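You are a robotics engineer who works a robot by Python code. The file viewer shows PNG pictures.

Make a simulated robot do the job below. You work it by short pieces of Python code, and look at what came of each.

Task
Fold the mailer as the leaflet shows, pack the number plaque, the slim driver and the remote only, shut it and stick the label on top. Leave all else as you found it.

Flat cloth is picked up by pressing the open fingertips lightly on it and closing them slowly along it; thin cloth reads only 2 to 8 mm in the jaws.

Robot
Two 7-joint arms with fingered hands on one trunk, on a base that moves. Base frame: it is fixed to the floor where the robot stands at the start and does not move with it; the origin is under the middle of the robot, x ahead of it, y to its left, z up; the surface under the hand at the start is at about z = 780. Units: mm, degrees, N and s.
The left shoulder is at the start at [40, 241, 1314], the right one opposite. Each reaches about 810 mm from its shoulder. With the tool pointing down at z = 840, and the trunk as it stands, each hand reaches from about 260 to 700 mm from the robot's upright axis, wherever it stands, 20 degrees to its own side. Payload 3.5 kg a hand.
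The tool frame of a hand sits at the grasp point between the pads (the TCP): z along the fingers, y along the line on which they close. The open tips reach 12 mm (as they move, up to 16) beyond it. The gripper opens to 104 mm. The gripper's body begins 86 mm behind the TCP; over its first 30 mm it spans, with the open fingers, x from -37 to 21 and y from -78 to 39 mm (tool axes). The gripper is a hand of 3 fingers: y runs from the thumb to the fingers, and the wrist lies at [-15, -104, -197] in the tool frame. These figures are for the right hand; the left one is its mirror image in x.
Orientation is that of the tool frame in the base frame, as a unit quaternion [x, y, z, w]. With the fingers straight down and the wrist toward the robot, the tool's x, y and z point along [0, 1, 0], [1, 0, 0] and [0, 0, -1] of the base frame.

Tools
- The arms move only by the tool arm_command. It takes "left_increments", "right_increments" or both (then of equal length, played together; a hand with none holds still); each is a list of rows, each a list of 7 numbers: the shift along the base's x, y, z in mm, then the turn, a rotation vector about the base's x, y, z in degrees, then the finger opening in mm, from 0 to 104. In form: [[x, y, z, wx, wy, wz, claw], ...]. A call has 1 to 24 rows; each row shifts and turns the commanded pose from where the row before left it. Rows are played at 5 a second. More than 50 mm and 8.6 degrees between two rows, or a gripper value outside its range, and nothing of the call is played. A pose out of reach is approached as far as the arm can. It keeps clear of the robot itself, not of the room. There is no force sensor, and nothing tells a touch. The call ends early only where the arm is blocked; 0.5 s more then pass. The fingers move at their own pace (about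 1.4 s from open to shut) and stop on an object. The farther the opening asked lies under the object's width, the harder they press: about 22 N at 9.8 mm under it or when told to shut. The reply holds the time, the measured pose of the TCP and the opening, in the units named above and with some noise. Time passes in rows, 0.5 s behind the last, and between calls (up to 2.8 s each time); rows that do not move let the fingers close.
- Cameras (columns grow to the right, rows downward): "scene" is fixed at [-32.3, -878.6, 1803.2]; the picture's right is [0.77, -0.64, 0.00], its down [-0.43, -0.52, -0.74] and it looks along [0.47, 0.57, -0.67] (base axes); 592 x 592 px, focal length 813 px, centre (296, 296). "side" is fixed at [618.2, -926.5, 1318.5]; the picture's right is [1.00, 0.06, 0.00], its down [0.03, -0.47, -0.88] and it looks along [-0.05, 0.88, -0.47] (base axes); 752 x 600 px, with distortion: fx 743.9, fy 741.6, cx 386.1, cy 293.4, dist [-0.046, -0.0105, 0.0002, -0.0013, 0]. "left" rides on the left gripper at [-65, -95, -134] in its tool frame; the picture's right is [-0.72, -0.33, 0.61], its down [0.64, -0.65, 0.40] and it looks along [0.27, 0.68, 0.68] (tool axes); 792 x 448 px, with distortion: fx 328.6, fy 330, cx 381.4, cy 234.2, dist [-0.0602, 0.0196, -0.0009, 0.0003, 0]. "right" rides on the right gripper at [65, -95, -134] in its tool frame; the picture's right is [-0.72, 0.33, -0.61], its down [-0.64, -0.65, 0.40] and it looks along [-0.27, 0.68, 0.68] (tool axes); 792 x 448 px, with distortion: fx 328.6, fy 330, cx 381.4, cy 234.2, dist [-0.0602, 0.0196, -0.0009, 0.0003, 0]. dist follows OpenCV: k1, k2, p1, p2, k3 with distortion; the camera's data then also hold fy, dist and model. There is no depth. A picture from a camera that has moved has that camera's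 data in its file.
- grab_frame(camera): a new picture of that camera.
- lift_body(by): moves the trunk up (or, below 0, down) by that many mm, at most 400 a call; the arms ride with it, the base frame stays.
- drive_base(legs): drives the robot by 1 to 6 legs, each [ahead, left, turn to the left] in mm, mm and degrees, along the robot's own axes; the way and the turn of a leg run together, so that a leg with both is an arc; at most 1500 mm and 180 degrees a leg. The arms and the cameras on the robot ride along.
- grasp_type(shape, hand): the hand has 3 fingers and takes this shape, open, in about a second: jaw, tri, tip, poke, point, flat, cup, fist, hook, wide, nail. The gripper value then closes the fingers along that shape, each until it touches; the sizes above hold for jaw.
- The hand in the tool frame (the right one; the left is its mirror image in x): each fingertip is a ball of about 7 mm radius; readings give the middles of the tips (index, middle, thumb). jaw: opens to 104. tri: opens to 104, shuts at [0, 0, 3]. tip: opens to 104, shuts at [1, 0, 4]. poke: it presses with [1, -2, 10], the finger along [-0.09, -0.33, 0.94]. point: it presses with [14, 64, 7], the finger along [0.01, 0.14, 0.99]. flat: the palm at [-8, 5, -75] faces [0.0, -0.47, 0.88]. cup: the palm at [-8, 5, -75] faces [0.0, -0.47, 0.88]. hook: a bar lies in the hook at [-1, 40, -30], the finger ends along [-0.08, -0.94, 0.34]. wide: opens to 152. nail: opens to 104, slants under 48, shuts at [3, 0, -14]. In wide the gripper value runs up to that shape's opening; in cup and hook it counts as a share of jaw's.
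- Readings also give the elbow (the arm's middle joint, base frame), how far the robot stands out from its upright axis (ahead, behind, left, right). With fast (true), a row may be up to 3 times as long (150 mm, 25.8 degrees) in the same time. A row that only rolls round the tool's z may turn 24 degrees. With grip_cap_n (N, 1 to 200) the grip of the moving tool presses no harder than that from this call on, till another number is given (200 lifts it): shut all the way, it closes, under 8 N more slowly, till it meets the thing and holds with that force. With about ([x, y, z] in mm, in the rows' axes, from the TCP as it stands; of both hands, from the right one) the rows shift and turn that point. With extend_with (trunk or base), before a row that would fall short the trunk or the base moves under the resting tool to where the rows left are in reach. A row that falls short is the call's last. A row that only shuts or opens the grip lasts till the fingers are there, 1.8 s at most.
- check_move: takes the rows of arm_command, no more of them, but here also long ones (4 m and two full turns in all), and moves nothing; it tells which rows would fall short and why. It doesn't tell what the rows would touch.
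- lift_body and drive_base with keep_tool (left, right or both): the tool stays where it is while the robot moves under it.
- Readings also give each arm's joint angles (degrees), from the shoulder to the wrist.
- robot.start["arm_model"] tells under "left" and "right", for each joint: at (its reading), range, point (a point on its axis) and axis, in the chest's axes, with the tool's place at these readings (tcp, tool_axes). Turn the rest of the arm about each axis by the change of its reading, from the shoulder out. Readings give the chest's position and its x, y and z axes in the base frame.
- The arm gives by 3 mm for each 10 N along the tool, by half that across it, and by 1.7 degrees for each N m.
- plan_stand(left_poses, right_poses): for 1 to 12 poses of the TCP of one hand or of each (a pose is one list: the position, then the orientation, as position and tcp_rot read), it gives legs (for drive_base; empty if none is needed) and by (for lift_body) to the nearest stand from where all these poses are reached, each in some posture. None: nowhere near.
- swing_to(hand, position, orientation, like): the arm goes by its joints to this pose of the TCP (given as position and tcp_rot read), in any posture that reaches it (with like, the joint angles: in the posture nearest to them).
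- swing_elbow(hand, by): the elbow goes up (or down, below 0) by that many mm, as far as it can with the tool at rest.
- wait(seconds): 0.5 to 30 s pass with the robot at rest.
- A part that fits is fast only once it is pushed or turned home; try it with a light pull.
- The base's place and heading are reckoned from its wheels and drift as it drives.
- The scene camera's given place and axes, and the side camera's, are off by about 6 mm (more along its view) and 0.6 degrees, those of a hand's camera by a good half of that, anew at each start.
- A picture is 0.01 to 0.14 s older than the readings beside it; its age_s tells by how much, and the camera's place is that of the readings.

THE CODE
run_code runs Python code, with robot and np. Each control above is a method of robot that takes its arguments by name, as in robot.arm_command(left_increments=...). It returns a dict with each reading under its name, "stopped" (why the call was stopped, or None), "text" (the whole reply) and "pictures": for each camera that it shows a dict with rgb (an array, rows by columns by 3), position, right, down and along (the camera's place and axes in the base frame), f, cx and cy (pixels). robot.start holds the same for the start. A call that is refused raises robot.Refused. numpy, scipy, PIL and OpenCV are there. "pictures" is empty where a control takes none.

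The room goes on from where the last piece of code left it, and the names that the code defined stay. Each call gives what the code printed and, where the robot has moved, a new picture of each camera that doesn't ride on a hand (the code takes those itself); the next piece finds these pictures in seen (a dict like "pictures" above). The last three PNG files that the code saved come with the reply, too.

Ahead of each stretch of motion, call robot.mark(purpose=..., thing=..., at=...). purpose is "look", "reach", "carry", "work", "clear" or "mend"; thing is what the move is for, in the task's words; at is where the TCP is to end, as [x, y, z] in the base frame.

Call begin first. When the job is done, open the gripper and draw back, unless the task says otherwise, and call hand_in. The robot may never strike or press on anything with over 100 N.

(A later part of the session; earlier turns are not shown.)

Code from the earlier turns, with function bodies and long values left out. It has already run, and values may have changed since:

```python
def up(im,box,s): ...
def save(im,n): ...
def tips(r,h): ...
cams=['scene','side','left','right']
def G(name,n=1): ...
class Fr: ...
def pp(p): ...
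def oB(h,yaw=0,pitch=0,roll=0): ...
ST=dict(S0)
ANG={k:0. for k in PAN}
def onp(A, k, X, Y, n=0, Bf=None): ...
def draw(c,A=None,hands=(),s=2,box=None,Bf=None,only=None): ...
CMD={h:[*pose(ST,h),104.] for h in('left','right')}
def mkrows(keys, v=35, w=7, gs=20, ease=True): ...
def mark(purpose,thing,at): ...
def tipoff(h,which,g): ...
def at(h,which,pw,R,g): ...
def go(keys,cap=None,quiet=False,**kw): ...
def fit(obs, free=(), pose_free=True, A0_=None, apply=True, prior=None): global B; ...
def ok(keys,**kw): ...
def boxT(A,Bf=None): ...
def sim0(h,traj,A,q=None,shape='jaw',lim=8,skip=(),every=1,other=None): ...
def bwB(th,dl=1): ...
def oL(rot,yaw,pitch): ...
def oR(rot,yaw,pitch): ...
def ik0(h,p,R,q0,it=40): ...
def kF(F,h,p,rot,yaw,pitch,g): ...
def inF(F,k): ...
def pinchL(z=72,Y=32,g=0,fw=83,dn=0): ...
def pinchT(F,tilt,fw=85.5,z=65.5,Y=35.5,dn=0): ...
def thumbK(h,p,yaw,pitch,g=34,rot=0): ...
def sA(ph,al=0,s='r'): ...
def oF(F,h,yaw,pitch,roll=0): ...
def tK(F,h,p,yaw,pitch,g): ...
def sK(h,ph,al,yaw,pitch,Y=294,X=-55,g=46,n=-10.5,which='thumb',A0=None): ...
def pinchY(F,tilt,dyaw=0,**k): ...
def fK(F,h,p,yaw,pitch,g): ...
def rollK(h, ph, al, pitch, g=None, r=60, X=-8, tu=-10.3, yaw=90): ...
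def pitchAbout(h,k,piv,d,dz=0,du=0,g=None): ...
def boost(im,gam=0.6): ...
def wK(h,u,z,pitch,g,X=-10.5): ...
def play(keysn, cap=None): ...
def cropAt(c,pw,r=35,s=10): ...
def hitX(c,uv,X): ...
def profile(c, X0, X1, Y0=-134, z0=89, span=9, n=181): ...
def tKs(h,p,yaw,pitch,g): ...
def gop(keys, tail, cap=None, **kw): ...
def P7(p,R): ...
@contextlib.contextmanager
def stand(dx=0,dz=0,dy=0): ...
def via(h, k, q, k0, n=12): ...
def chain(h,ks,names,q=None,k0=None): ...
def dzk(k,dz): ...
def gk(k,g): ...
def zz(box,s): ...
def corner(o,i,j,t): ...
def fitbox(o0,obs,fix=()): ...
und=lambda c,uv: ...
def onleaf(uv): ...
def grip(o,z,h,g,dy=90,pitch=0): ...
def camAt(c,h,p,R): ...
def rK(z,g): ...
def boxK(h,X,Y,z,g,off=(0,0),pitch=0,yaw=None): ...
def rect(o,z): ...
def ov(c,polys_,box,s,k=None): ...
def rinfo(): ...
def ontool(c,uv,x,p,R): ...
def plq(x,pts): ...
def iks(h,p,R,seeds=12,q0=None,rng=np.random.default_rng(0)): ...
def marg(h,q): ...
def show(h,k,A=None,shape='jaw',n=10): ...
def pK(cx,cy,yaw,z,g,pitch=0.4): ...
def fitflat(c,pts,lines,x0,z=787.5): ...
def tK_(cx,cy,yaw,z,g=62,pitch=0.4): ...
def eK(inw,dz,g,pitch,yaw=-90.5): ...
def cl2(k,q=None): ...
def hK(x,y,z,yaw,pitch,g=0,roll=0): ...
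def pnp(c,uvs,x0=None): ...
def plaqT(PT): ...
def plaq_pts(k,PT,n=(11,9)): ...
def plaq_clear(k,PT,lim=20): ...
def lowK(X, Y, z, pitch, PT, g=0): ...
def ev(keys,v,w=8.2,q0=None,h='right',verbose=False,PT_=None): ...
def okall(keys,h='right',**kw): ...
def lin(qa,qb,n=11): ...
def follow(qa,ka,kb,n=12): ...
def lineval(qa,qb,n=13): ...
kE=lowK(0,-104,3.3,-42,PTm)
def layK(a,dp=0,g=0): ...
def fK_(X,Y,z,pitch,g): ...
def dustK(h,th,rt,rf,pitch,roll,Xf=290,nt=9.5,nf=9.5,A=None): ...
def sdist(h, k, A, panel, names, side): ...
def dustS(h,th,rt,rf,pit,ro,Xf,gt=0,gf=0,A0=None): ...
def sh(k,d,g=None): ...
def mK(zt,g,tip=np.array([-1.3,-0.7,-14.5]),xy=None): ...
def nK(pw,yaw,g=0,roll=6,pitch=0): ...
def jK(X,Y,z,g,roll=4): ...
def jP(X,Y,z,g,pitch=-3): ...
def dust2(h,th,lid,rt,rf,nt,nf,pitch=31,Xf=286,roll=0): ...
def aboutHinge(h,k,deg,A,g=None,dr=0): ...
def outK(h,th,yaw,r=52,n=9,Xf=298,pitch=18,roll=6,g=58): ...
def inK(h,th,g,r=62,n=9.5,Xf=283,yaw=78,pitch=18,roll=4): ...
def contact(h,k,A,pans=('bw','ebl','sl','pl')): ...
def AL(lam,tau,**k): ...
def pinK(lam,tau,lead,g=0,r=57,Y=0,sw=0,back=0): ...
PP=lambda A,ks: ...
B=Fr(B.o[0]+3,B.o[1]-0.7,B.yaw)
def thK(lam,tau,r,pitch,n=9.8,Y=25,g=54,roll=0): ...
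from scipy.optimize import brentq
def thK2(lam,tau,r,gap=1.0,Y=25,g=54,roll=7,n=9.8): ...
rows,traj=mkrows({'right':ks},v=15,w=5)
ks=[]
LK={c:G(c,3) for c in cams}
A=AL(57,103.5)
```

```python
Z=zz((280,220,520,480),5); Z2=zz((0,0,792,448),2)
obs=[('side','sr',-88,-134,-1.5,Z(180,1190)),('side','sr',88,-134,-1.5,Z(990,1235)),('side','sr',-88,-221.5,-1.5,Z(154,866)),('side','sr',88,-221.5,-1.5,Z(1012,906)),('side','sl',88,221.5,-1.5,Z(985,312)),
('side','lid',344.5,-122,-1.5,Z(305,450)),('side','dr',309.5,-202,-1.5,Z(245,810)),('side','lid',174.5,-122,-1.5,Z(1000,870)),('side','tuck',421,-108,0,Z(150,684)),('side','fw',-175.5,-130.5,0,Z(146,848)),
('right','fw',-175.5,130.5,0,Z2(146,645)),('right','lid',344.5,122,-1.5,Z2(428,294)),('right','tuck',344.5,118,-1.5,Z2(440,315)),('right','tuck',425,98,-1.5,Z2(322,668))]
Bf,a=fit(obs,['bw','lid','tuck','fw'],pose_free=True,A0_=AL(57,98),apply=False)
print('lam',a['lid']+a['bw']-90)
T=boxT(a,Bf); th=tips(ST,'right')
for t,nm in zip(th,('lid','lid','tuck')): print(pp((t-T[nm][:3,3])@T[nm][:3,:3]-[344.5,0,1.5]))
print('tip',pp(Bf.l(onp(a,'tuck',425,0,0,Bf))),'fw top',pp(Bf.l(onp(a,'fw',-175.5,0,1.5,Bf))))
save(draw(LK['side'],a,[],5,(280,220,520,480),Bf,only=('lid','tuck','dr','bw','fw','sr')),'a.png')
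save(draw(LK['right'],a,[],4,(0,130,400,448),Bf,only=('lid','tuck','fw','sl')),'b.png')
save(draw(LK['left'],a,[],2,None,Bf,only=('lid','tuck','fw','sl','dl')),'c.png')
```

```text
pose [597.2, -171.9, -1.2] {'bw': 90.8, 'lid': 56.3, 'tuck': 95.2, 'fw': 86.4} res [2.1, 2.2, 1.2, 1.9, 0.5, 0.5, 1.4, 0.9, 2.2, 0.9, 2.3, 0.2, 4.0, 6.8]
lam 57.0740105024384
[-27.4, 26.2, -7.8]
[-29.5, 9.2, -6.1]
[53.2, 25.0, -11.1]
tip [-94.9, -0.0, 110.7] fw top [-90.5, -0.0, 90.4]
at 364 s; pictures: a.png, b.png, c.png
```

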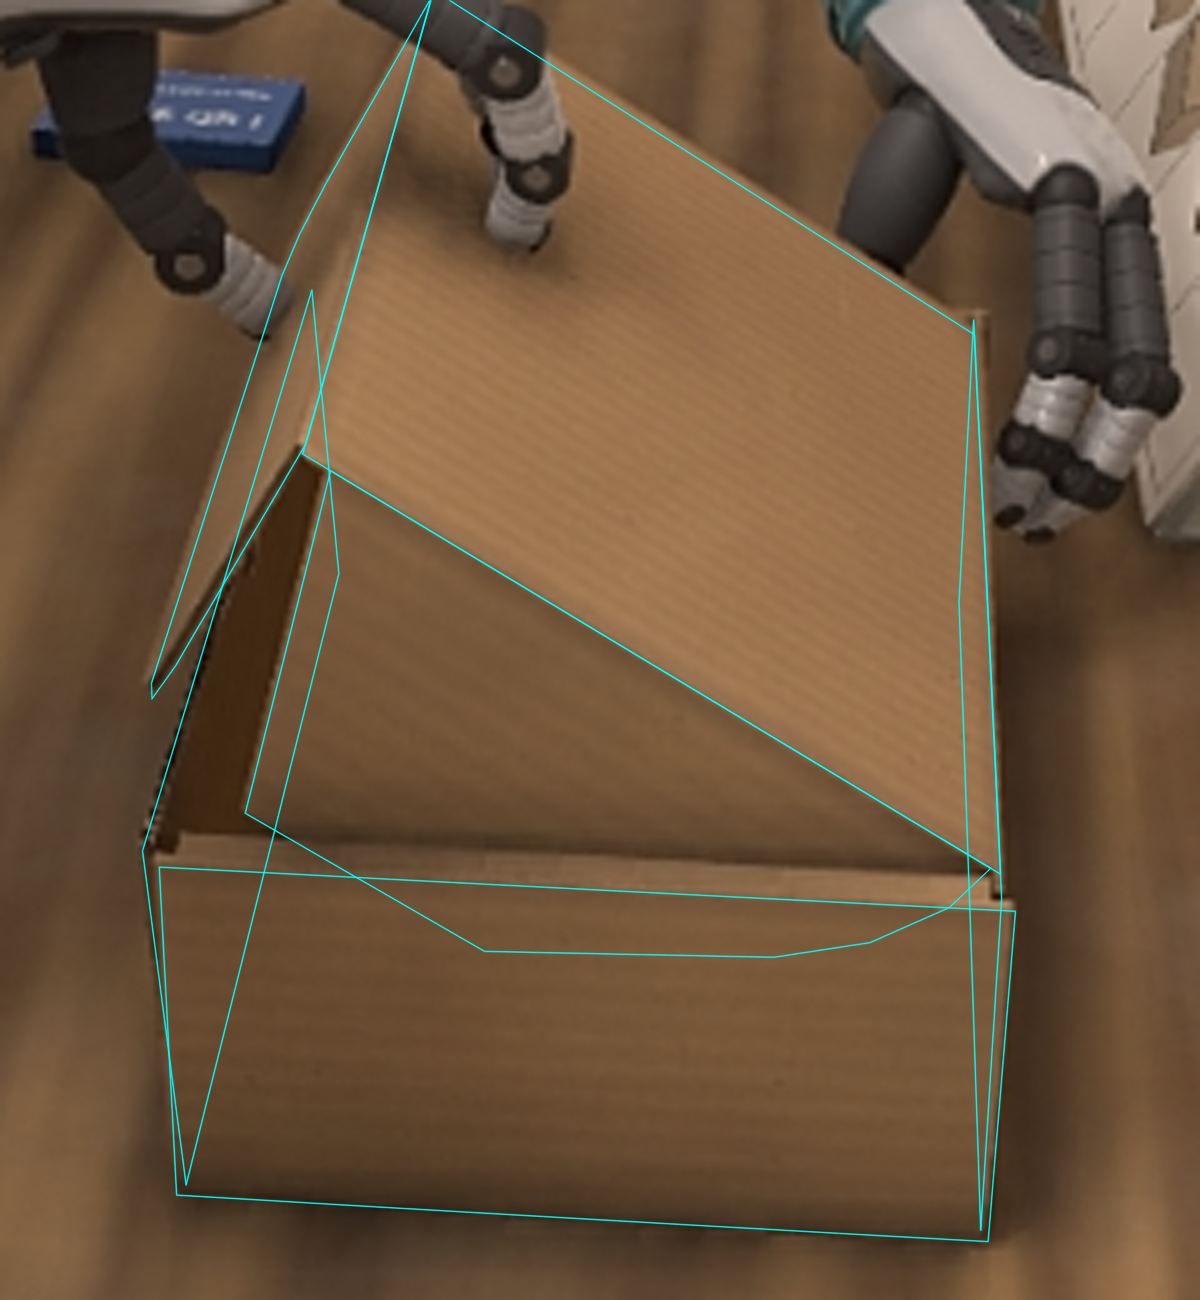

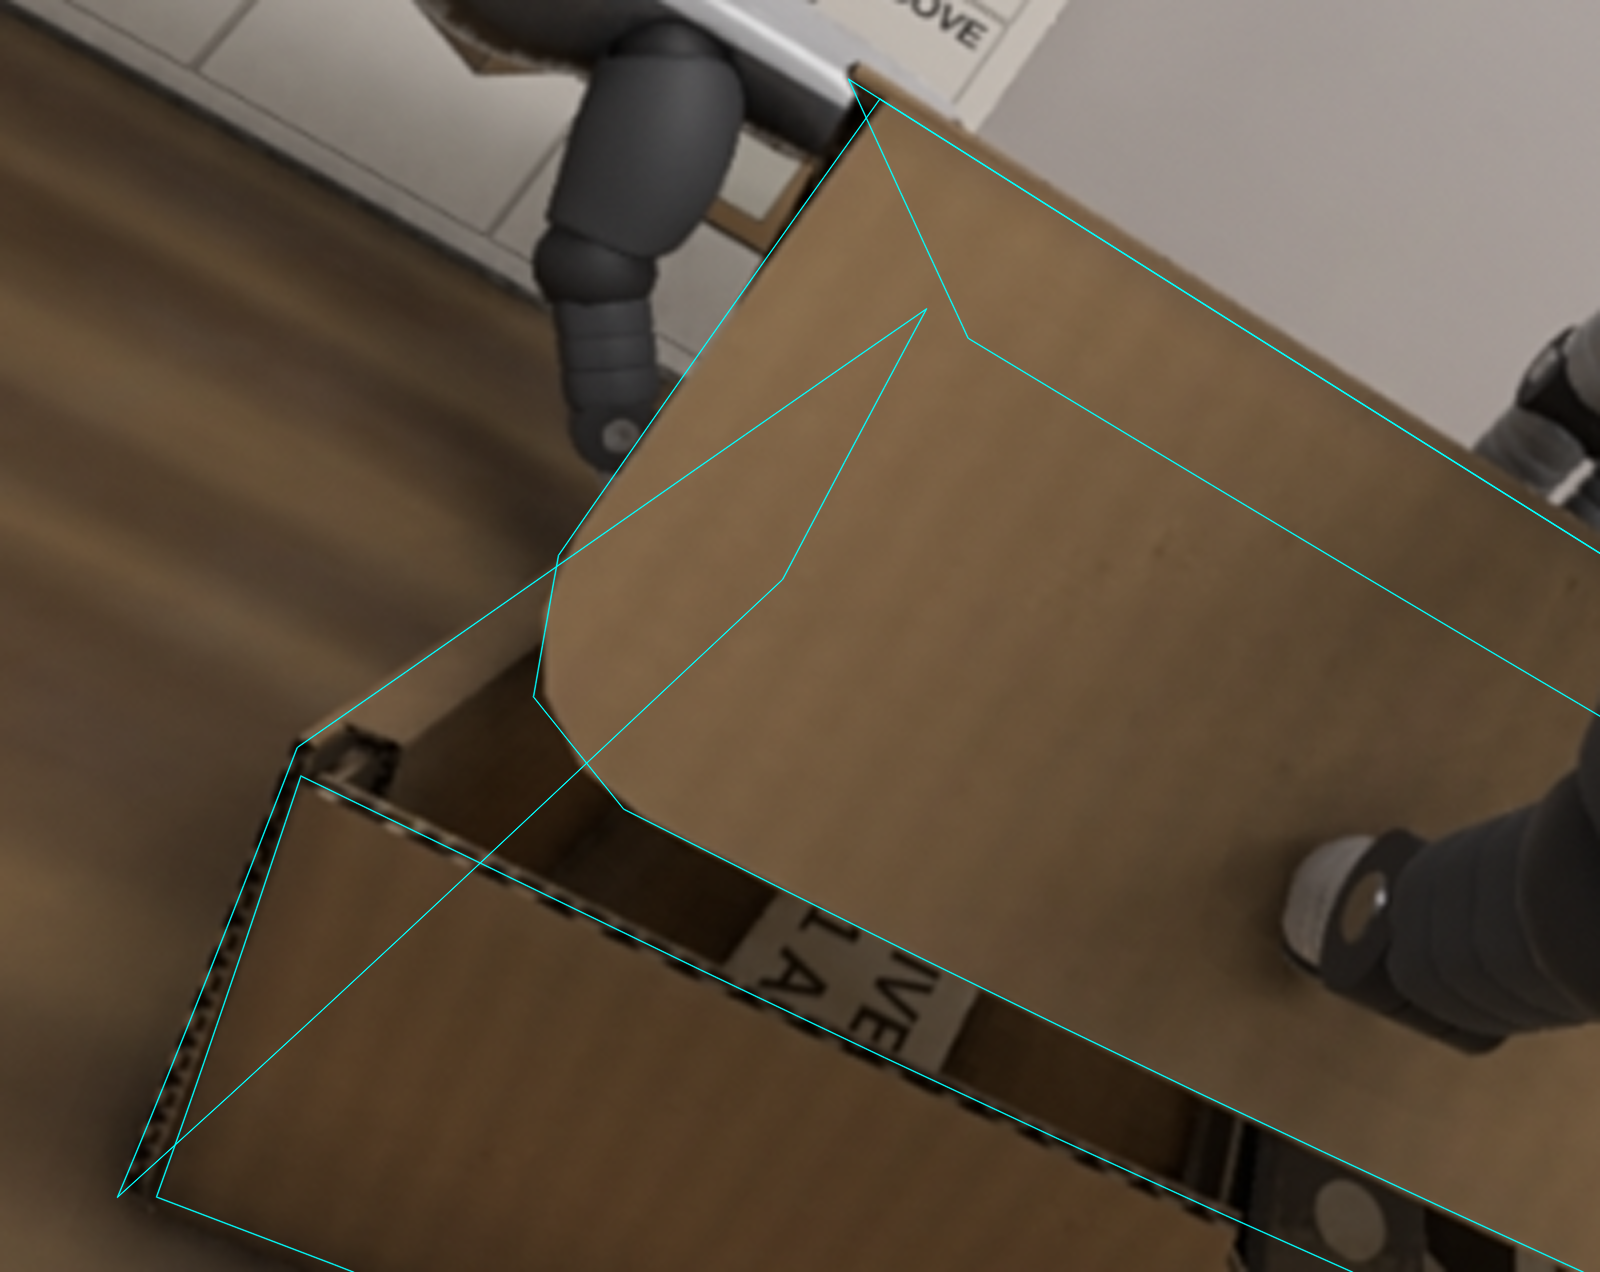

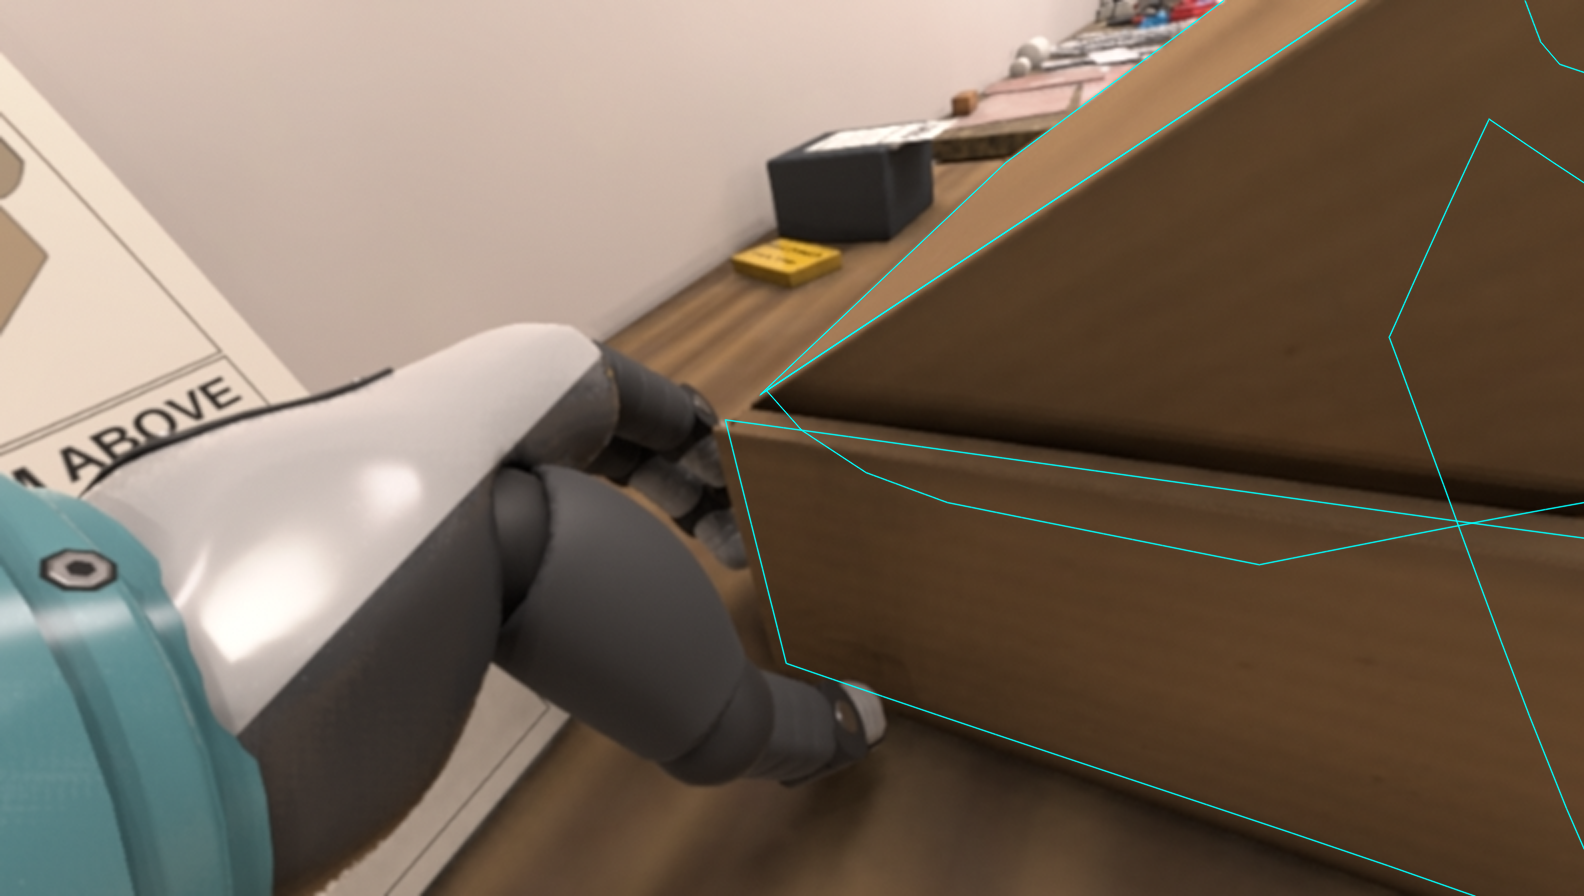

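```python
B=Bf; ANG['bw']=90.8; ANG['fw']=87
k0,p0=thK2(57.07,95.2,53.2,-2.7,roll=9,n=11.1); print(p0,pp(B.l(k0[0])),pp(B.l(CMD['right'][0])))
def rel(l,t,r,gap=-2.7):
    k,p=thK2(l,t,r,gap,roll=9,n=11.1)
    return (kE[0]+k[0]-k0[0], k[1]@k0[1].T@kE[1],54),p
kE=tuple(CMD['right'])
ks=[]
for l,t,r in ((57.5,100,53),(60,103.5,52.5)):
    k,p=rel(l,t,r); ks.append(k); print(round(p,1),pp(B.l(k[0])),pp(B.l(onp(AL(l,t),'tuck',425,0,0))))
rows,traj=mkrows({'right':ks},v=4,w=3)
sim0('right',traj['right'],AL(60,103.5),lim=15,skip=('lid','tuck'))
mark('work','mailer tuck flap',ks[-1][0])
if ok({'right':ks},v=4,w=3): go({'right':ks},v=4,w=3)
LK={c:G(c,3) for c in cams}
A=AL(60,103.5)
save(draw(LK['side'],A,[],5,(280,220,520,480),only=('lid','tuck','dr','bw','fw','sr')),'a.png')
save(up(LK['side']['rgb'],(290,280,370,410),10),'b.png')
save(draw(LK['right'],A,[],4,(0,130,400,448),only=('lid','tuck','fw','sl')),'c.png')
```

```text
32.54845753583535 [-64.2, 21.7, 160.6] [-58.8, 21.2, 159.5]
33.3 [-55.7, 21.2, 156.0] [-88.9, -0.0, 106.5]
35.0 [-55.2, 21.1, 148.0] [-84.8, -0.0, 97.3]
1 [-57, 21, 158] [86, 13, -102, 123, 6, -106, 112] 0 elb [431, -447, 1085] {} {} 
2 [-56, 21, 155] [86, 13, -103, 123, 5, -106, 112] 0 elb [431, -446, 1083] {} {} 
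3 [-55, 21, 151] [86, 13, -104, 122, 3, -106, 113] 0 elb [431, -445, 1080] {} {} 
4 [-55, 21, 148] [85, 13, -104, 122, 2, -106, 113] 0 elb [430, -444, 1078] {} {} 
t 365.1 4 rows
left: box [74.5, 136.1, 39.2] err [-2.1, -0.7, 0.6] rot [0.0, -0.3, 0.1] g 49.4 q [63, 18, -37, 38, 99, -68, -46] tips [[92.3, 109.7, 46.7], [104.2, 119.2, 36.8], [50.6, 155.8, 30.2]]
right: box [-57.3, 22.1, 149.9] err [-2.0, 1.1, 1.9] rot [0.0, 0.1, 0.1] g 54.3 q [85, 13, -104, 122, 2, -106, 113] tips [[-27.2, 25.9, 165.4], [-25.7, 9.2, 163.5], [-85.6, 24.9, 128.8]]
at 365 s; pictures: scene, side, a.png, b.png, c.png
```

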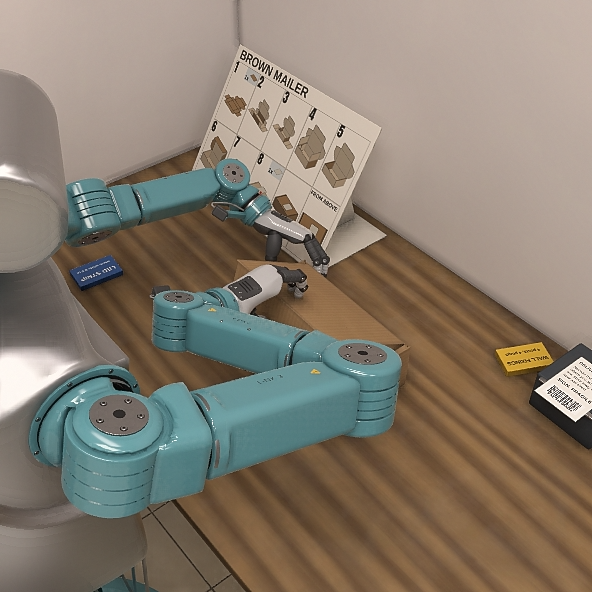

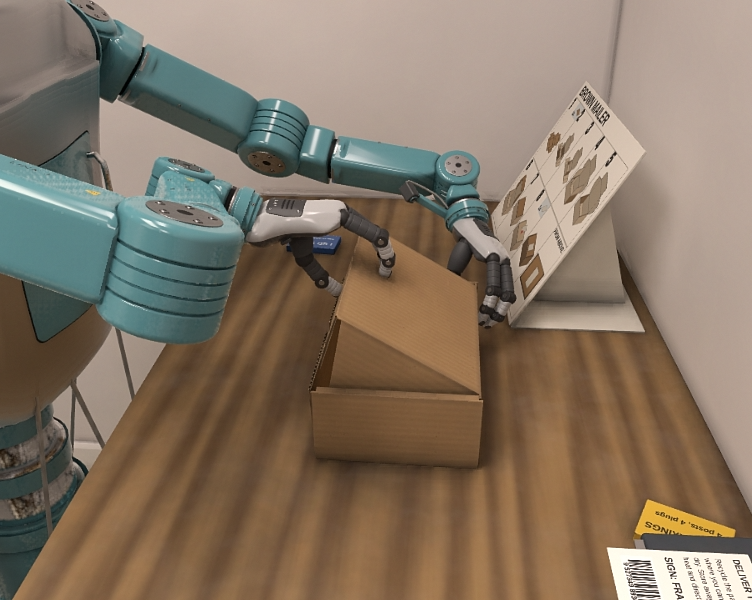

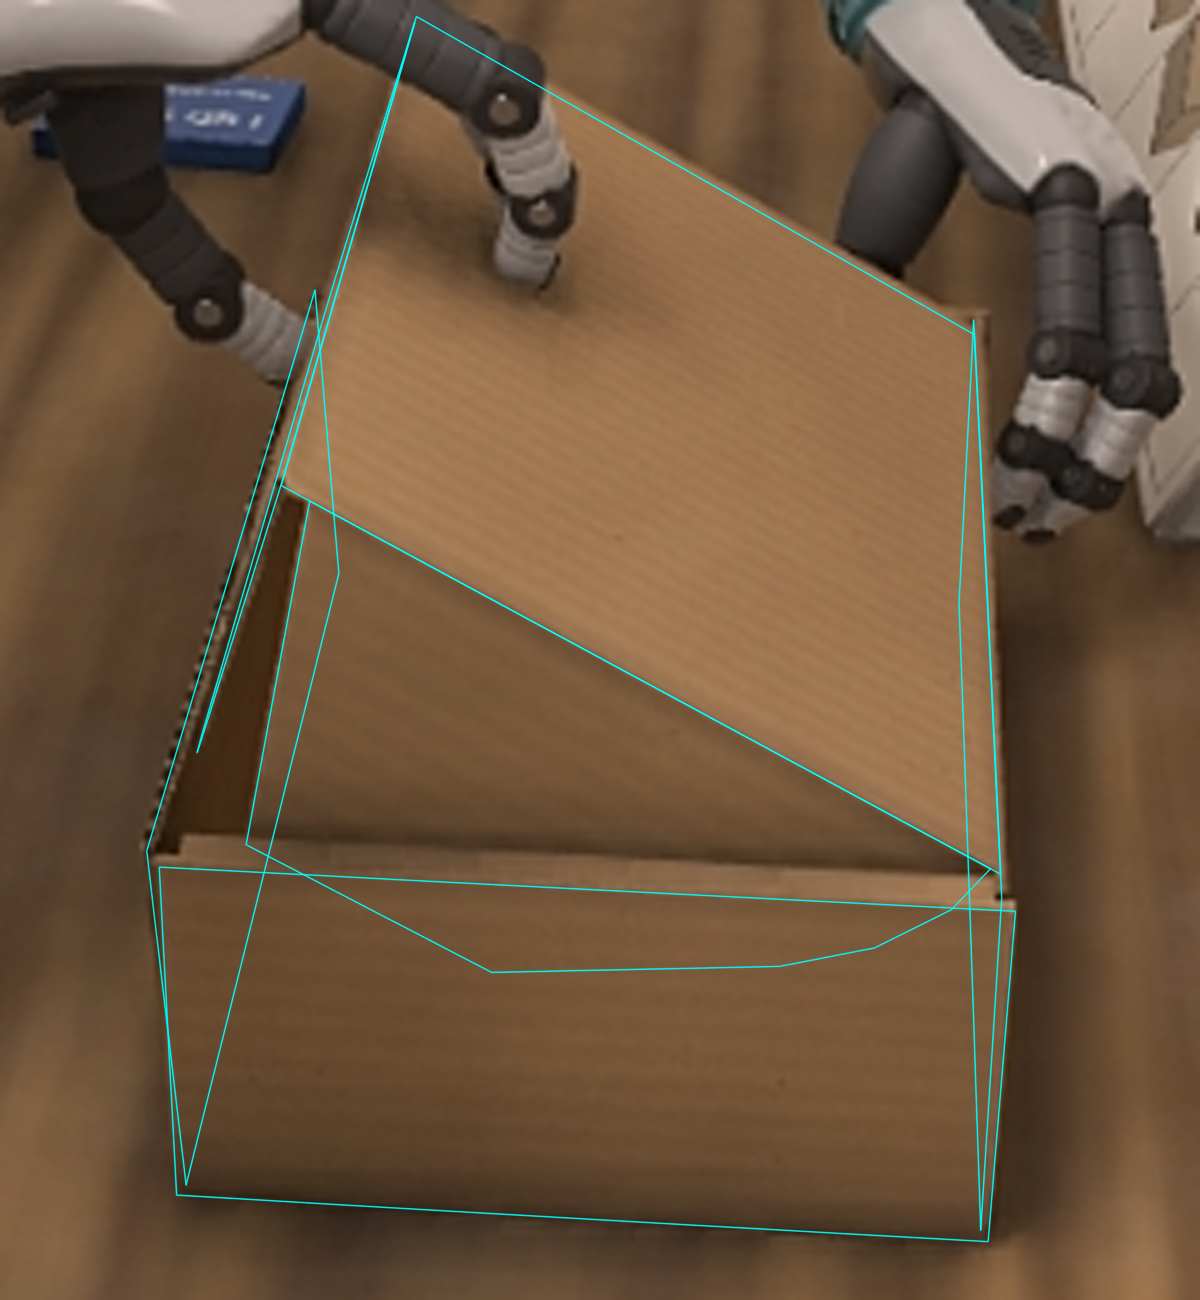

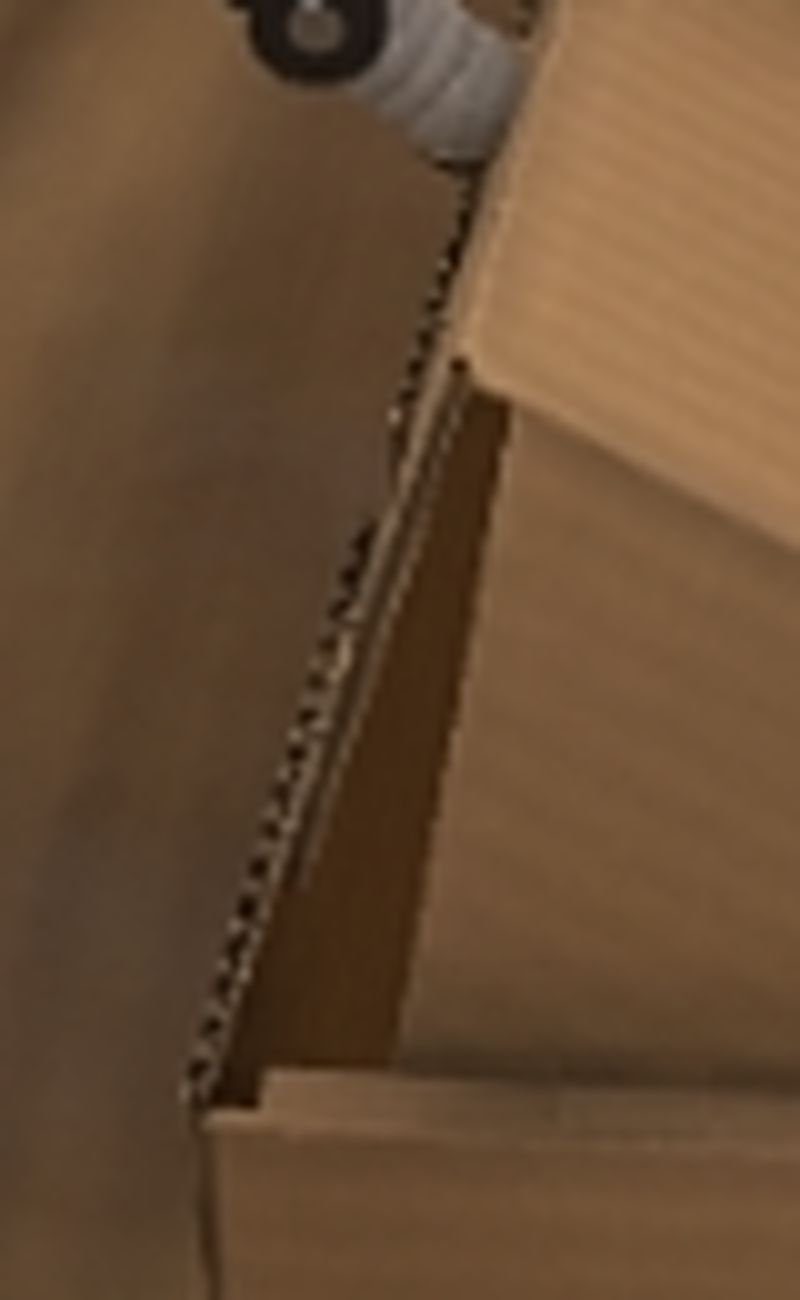

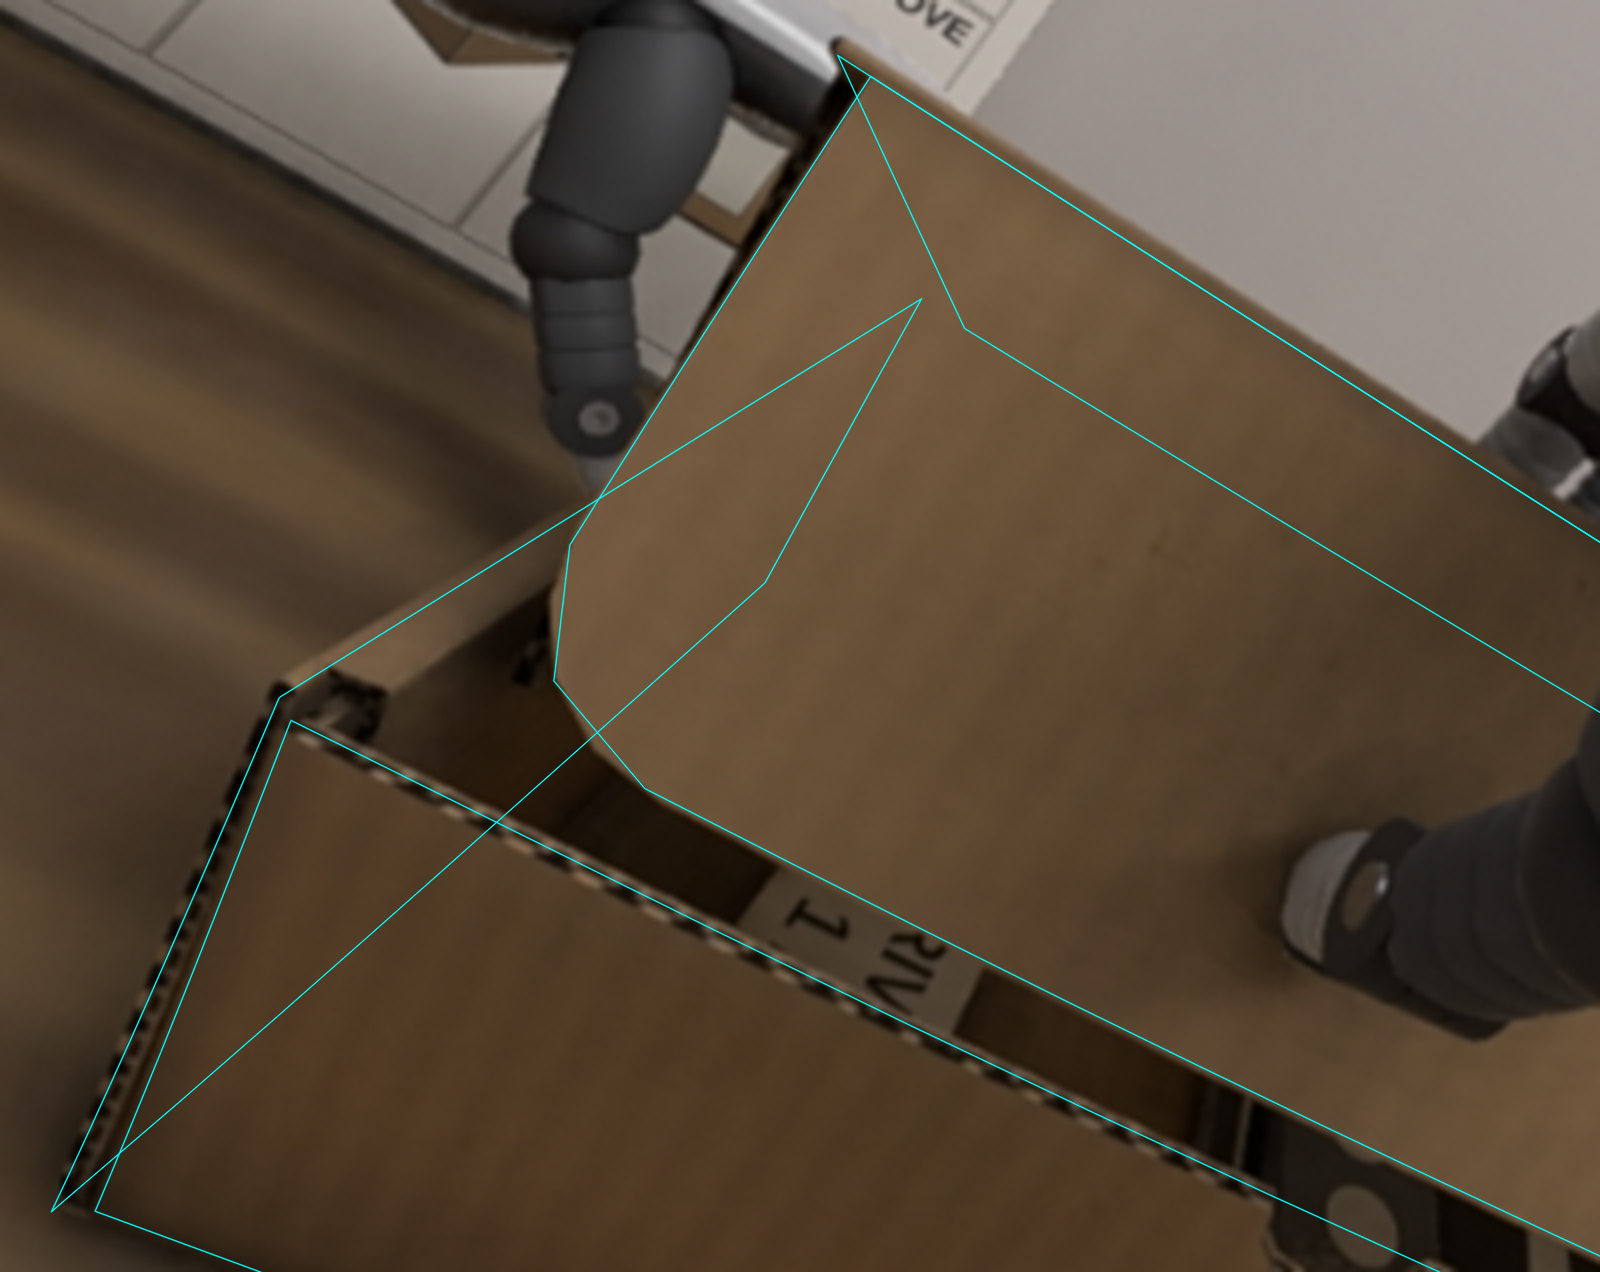

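```python
ks=[]
for l,t,r in ((63,103.5,52),(66.5,102.5,51)):
    k,p=rel(l,t,r); ks.append(k); print(round(p,1),pp(B.l(k[0])),pp(B.l(onp(AL(l,t),'tuck',425,0,0))))
rows,traj=mkrows({'right':ks},v=6,w=3)
sim0('right',traj['right'],AL(66.5,102.5),lim=15,skip=('lid','tuck'))
mark('work','mailer tuck flap',ks[-1][0])
if ok({'right':ks},v=6,w=3): go({'right':ks},v=6,w=3)
LK={c:G(c,3) for c in cams}
A=AL(66.5,102.5)
save(draw(LK['side'],A,[],5,(280,220,520,480),only=('lid','tuck','dr','bw','fw','sr')),'a.png')
save(draw(LK['right'],A,[],2,only=('lid','tuck','fw','sl')),'c.png')
```

```text
37.2 [-57.7, 20.9, 140.4] [-85.0, -0.0, 88.4]
39.1 [-60.7, 20.8, 131.9] [-86.0, -0.0, 78.3]
1 [-56, 21, 145] [85, 12, -105, 122, 1, -107, 114] 0 elb [429, -443, 1075] {} {} 
2 [-58, 21, 140] [84, 12, -107, 121, -2, -108, 115] 0 elb [428, -440, 1070] {'chest': (40, 'wrist')} {} 
3 [-60, 21, 135] [83, 11, -108, 121, -4, -108, 115] 0 elb [427, -437, 1066] {'chest': (38, 'wrist')} {'fw:thumb': 13.3} 
4 [-61, 21, 132] [83, 11, -109, 121, -5, -109, 116] 0 elb [427, -436, 1064] {'chest': (36, 'wrist')} {'fw:thumb': 9.9} 
t 366.4 4 rows
left: box [74.8, 136.1, 39.4] err [-1.8, -0.7, 0.8] rot [0.0, -0.4, 0.2] g 49.0 q [63, 18, -37, 38, 99, -68, -46] tips [[92.7, 109.8, 46.9], [104.6, 119.3, 37.0], [50.8, 155.8, 30.4]]
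right: box [-60.3, 22.4, 133.4] err [0.4, 1.6, 1.5] rot [0.0, -0.0, 0.1] g 53.9 q [84, 10, -109, 121, -4, -109, 116] tips [[-31.3, 25.8, 151.1], [-29.9, 9.0, 149.2], [-88.1, 24.4, 110.6]]
at 366 s; pictures: scene, side, a.png, c.png
```

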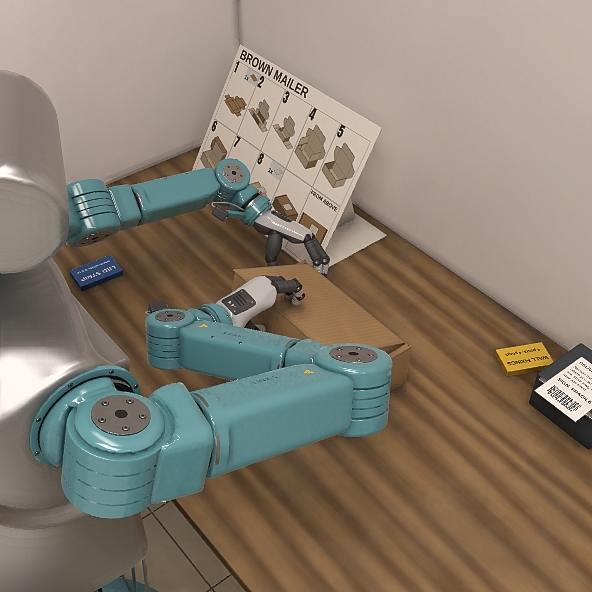

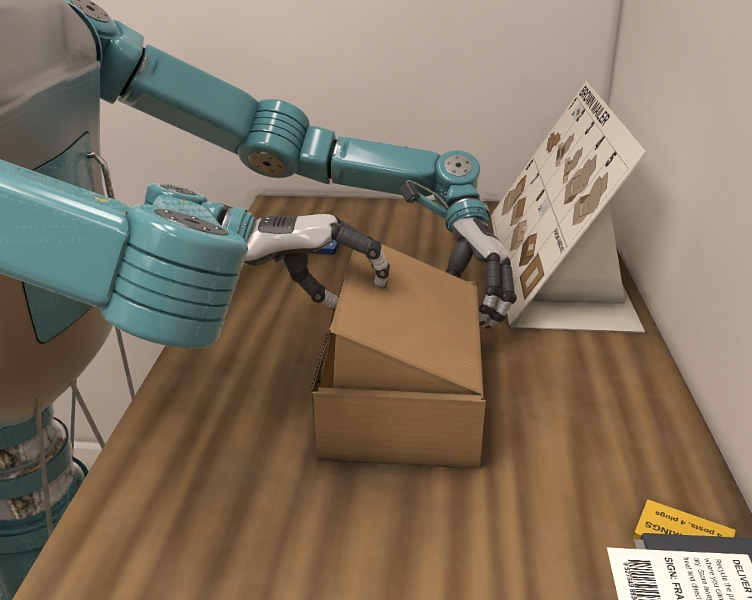

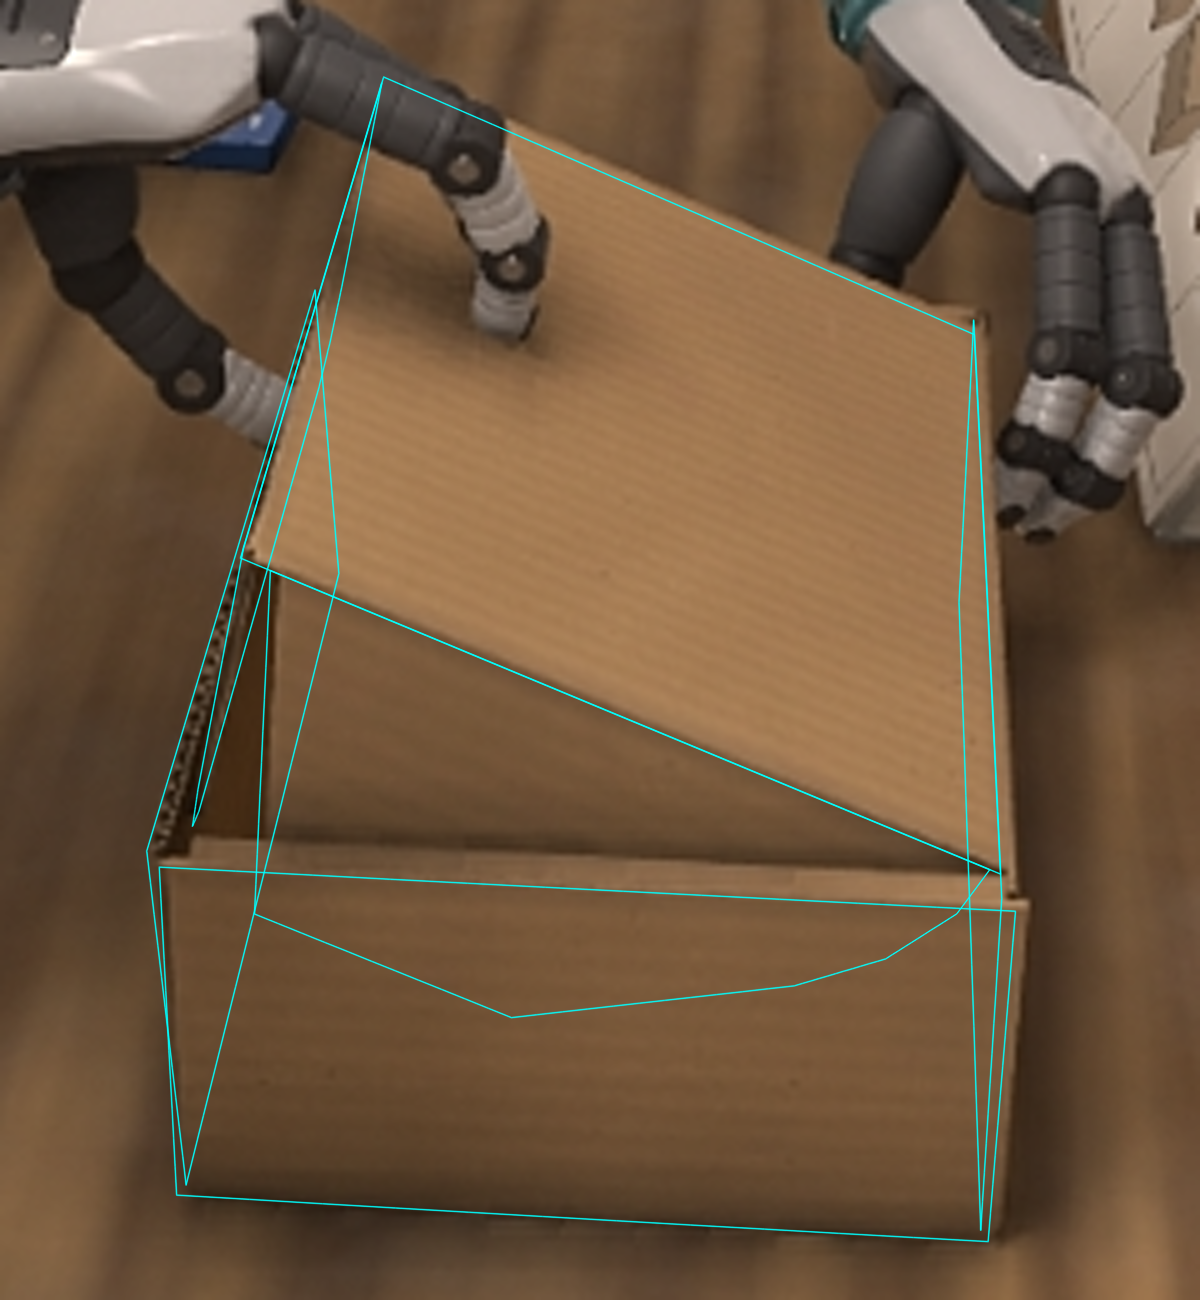

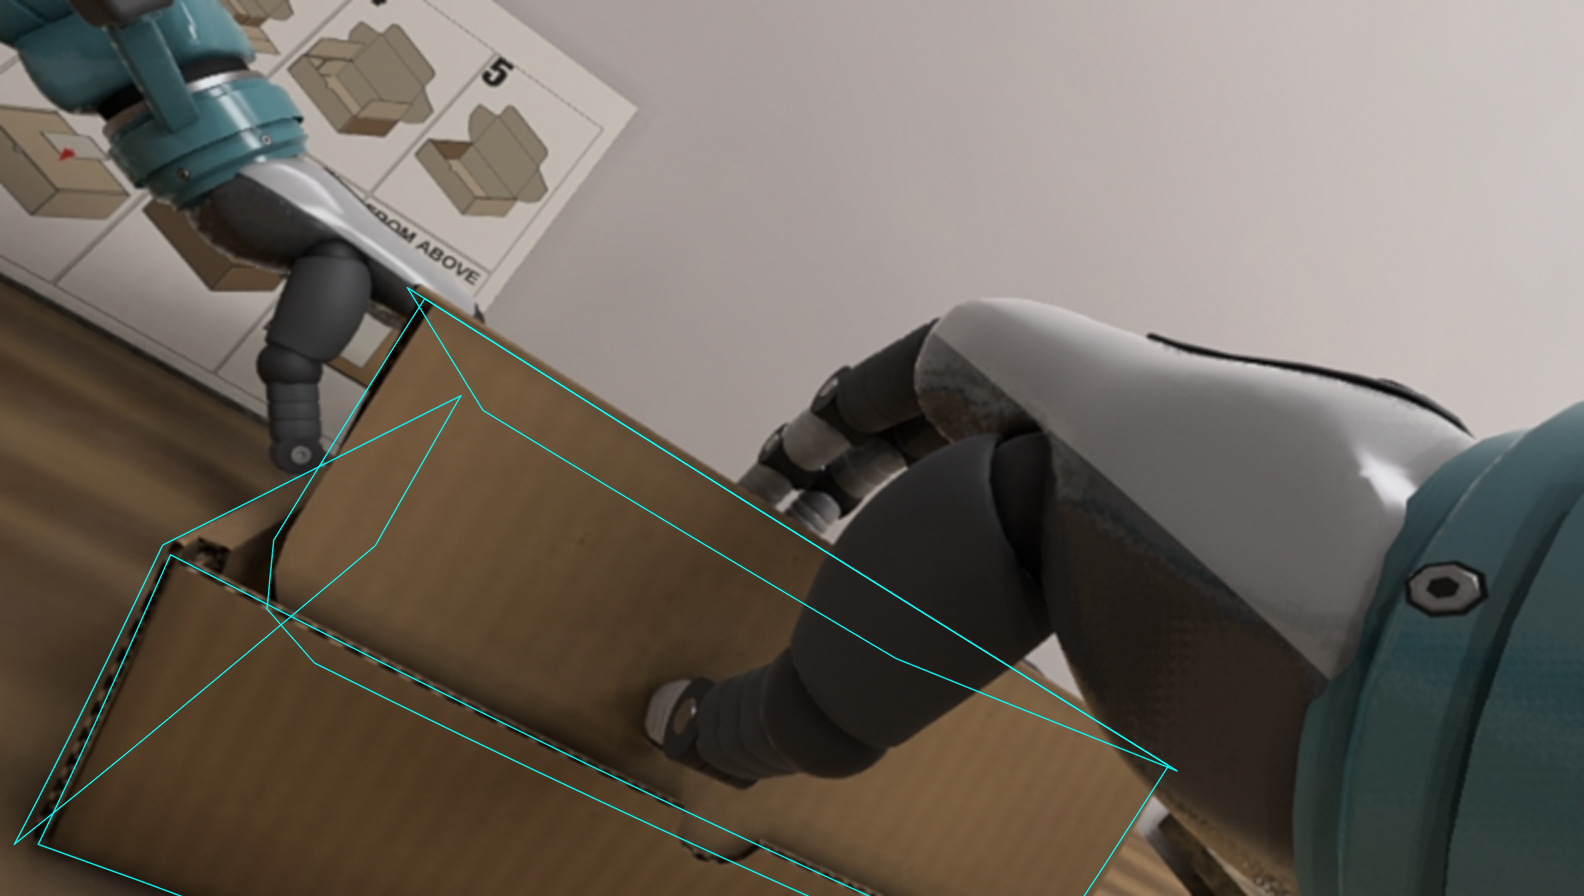

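```python
B=Fr(598.4,-172.6,-0.6)
T=boxT(AL(66.2,102.5))['lid']; print([pp((t-T[:3,3])@T[:3,:3]-[344.5,0,1.5]) for t in tips(ST,'right')[:2]])
kc=tuple(CMD['right']); tm=kc[0]+kc[1]@tipoff('right','middle',54); loc=(tm-T[:3,3])@T[:3,:3]-[344.5,0,1.5]; print('cmd',pp(loc))
def prK(lam,pitch,s,n,roll=7): return at('right','middle',onp(AL(lam,95),'lid',344.5-s,loc[1],-n),oB('right',0,pitch,roll),54)
s0=-loc[0]; n0=-loc[2]
ks=[prK(70,32,s0,n0+.3,9),prK(77,27,s0,n0+.6,8),prK(85,25,s0+.5,n0+.8,6),prK(90.7,24,s0+1,n0+.8,5)]
rows,traj=mkrows({'right':ks},v=11,w=3.5)
As=[AL(np.interp(B.l(k[0])[2],[B.l(x[0])[2] for x in ks[::-1]]+[132],[90.7,85,77,70,66.2]),92) for k in traj['right']]
sim0('right',traj['right'],As,lim=15,skip=('tuck',))
```

```text
[[-37.6, 26.8, -8.9], [-39.4, 10.0, -7.7]]
cmd [-39.5, 8.6, -5.3]
1 [-63, 22, 130] [83, 11, -108, 121, -2, -108, 116] 0 elb [428, -438, 1066] {'chest': (37, 'wrist')} {'fw:thumb': 8.7, 'lid:index': -0.9, 'lid:middle': -3.6} 
2 [-67, 22, 126] [83, 12, -107, 122, 1, -106, 115] 0 elb [427, -442, 1066] {'chest': (38, 'wrist')} {'fw:thumb': 6.3, 'lid:index': -0.5, 'lid:middle': -3.3} 
3 [-71, 21, 119] [83, 13, -106, 122, 4, -105, 114] 0 elb [426, -445, 1065] {} {'fw:thumb': 3.7, 'lid:index': -0.7, 'lid:middle': -3.5} 
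4 [-74, 21, 110] [83, 13, -105, 121, 5, -104, 114] 0 elb [426, -444, 1063] {} {'fw:thumb': 2.9, 'lid:index': -0.4, 'lid:middle': -2.9} 
5 [-76, 21, 100] [82, 12, -106, 120, 6, -104, 113] 0 elb [425, -443, 1060] {} {'fw:thumb': 5.3, 'lid:index': -0.5, 'lid:middle': -2.8} 
6 [-77, 21, 91] [81, 12, -107, 119, 6, -103, 113] 0 elb [424, -441, 1057] {} {'fw:thumb': 7.0, 'lid:index': -0.7, 'lid:middle': -2.7} 
7 [-77, 20, 85] [81, 12, -107, 119, 6, -103, 113] 0 elb [423, -440, 1055] {} {'fw:thumb': 7.6, 'lid:index': -0.7, 'lid:middle': -2.7}
at 366 s; pictures: none, as the robot has not moved
```

```python
def prK(lam,pitch,s,n,roll=7,g=68): return at('right','middle',onp(AL(lam,95),'lid',344.5-s,loc[1],-n),oB('right',0,pitch,roll),g)
ks=[prK(68.5,32,s0,n0+.3,9,g=63),prK(76,26,s0-1,n0+.6,8),prK(85,24,s0-1,n0+.8,6),prK(90.7,23,s0-1,n0+.8,4)]
rows,traj=mkrows({'right':ks},v=10,w=3.5,gs=6)
As=[AL(np.interp(B.l(k[0])[2],[B.l(x[0])[2] for x in ks[::-1]]+[132],[90.7,85,76,68.5,66.2]),92) for k in traj['right']]
sim0('right',traj['right'],As,lim=15,skip=('tuck',))
mark('work','mailer lid',ks[-1][0])
if ok({'right':ks},v=10,w=3.5,gs=6): go({'right':ks},v=10,w=3.5,gs=6)
LK={c:G(c,3) for c in cams}
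A=AL(90.5,90)
save(draw(LK['side'],A,[],5,(280,220,520,480),only=('lid','bw','fw','sr')),'a.png')
save(up(LK['side']['rgb'],(280,220,520,480),5),'b.png')
save(draw(LK['right'],A,[],2,only=('lid','fw','sl')),'c.png')
```

```text
1 [-64, 22, 131] [83, 11, -108, 121, -3, -108, 116] 0 elb [428, -437, 1066] {'chest': (36, 'wrist')} {'fw:thumb': 8.2, 'lid:index': -0.3, 'lid:middle': -3.0} 
2 [-69, 22, 128] [83, 12, -107, 122, 0, -107, 115] 0 elb [427, -440, 1066] {'chest': (36, 'wrist')} {'fw:thumb': 7.6, 'lid:index': -0.3, 'lid:middle': -3.2} 
3 [-74, 22, 122] [83, 13, -106, 123, 3, -106, 115] 0 elb [426, -444, 1065] {'chest': (36, 'wrist')} {'fw:thumb': 10.6, 'lid:index': -0.5, 'lid:middle': -3.4} 
4 [-79, 21, 114] [82, 13, -105, 123, 6, -105, 114] 0 elb [426, -445, 1063] {'chest': (37, 'wrist')} {'fw:thumb': 15.0, 'lid:index': -0.1, 'lid:middle': -2.9} 
5 [-82, 21, 106] [82, 12, -105, 122, 6, -105, 114] 0 elb [425, -443, 1060] {'chest': (37, 'wrist')} {'lid:index': -0.4, 'lid:middle': -3.0} 
6 [-84, 21, 97] [81, 12, -106, 121, 6, -105, 113] 0 elb [424, -441, 1057] {'chest': (38, 'wrist')} {'lid:index': -0.4, 'lid:middle': -2.7} 
7 [-85, 21, 88] [81, 12, -106, 120, 7, -104, 113] 0 elb [423, -439, 1054] {'chest': (40, 'wrist')} {'lid:index': -0.7, 'lid:middle': -2.8} 
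8 [-86, 20, 82] [81, 11, -107, 119, 7, -104, 112] 0 elb [423, -437, 1053] {} {'lid:index': -0.9, 'lid:middle': -2.7} 
t 368.5 8 rows
left: box [74.8, 135.9, 39.4] err [-2.0, -0.7, 0.8] rot [0.0, -0.3, 0.1] g 48.9 q [63, 18, -37, 38, 99, -68, -46] tips [[92.4, 109.4, 46.9], [104.4, 118.8, 37.0], [51.1, 155.9, 30.4]]
right: box [-84.0, 20.9, 81.9] err [1.5, 0.5, -0.5] rot [-0.2, -0.2, -0.0] g 71.1 q [80, 11, -107, 119, 6, -104, 112] tips [[-44.7, 25.8, 94.1], [-44.0, 8.1, 93.9], [-121.1, 22.1, 61.6]]
at 368 s; pictures: scene, side, a.png, b.png, c.png
```

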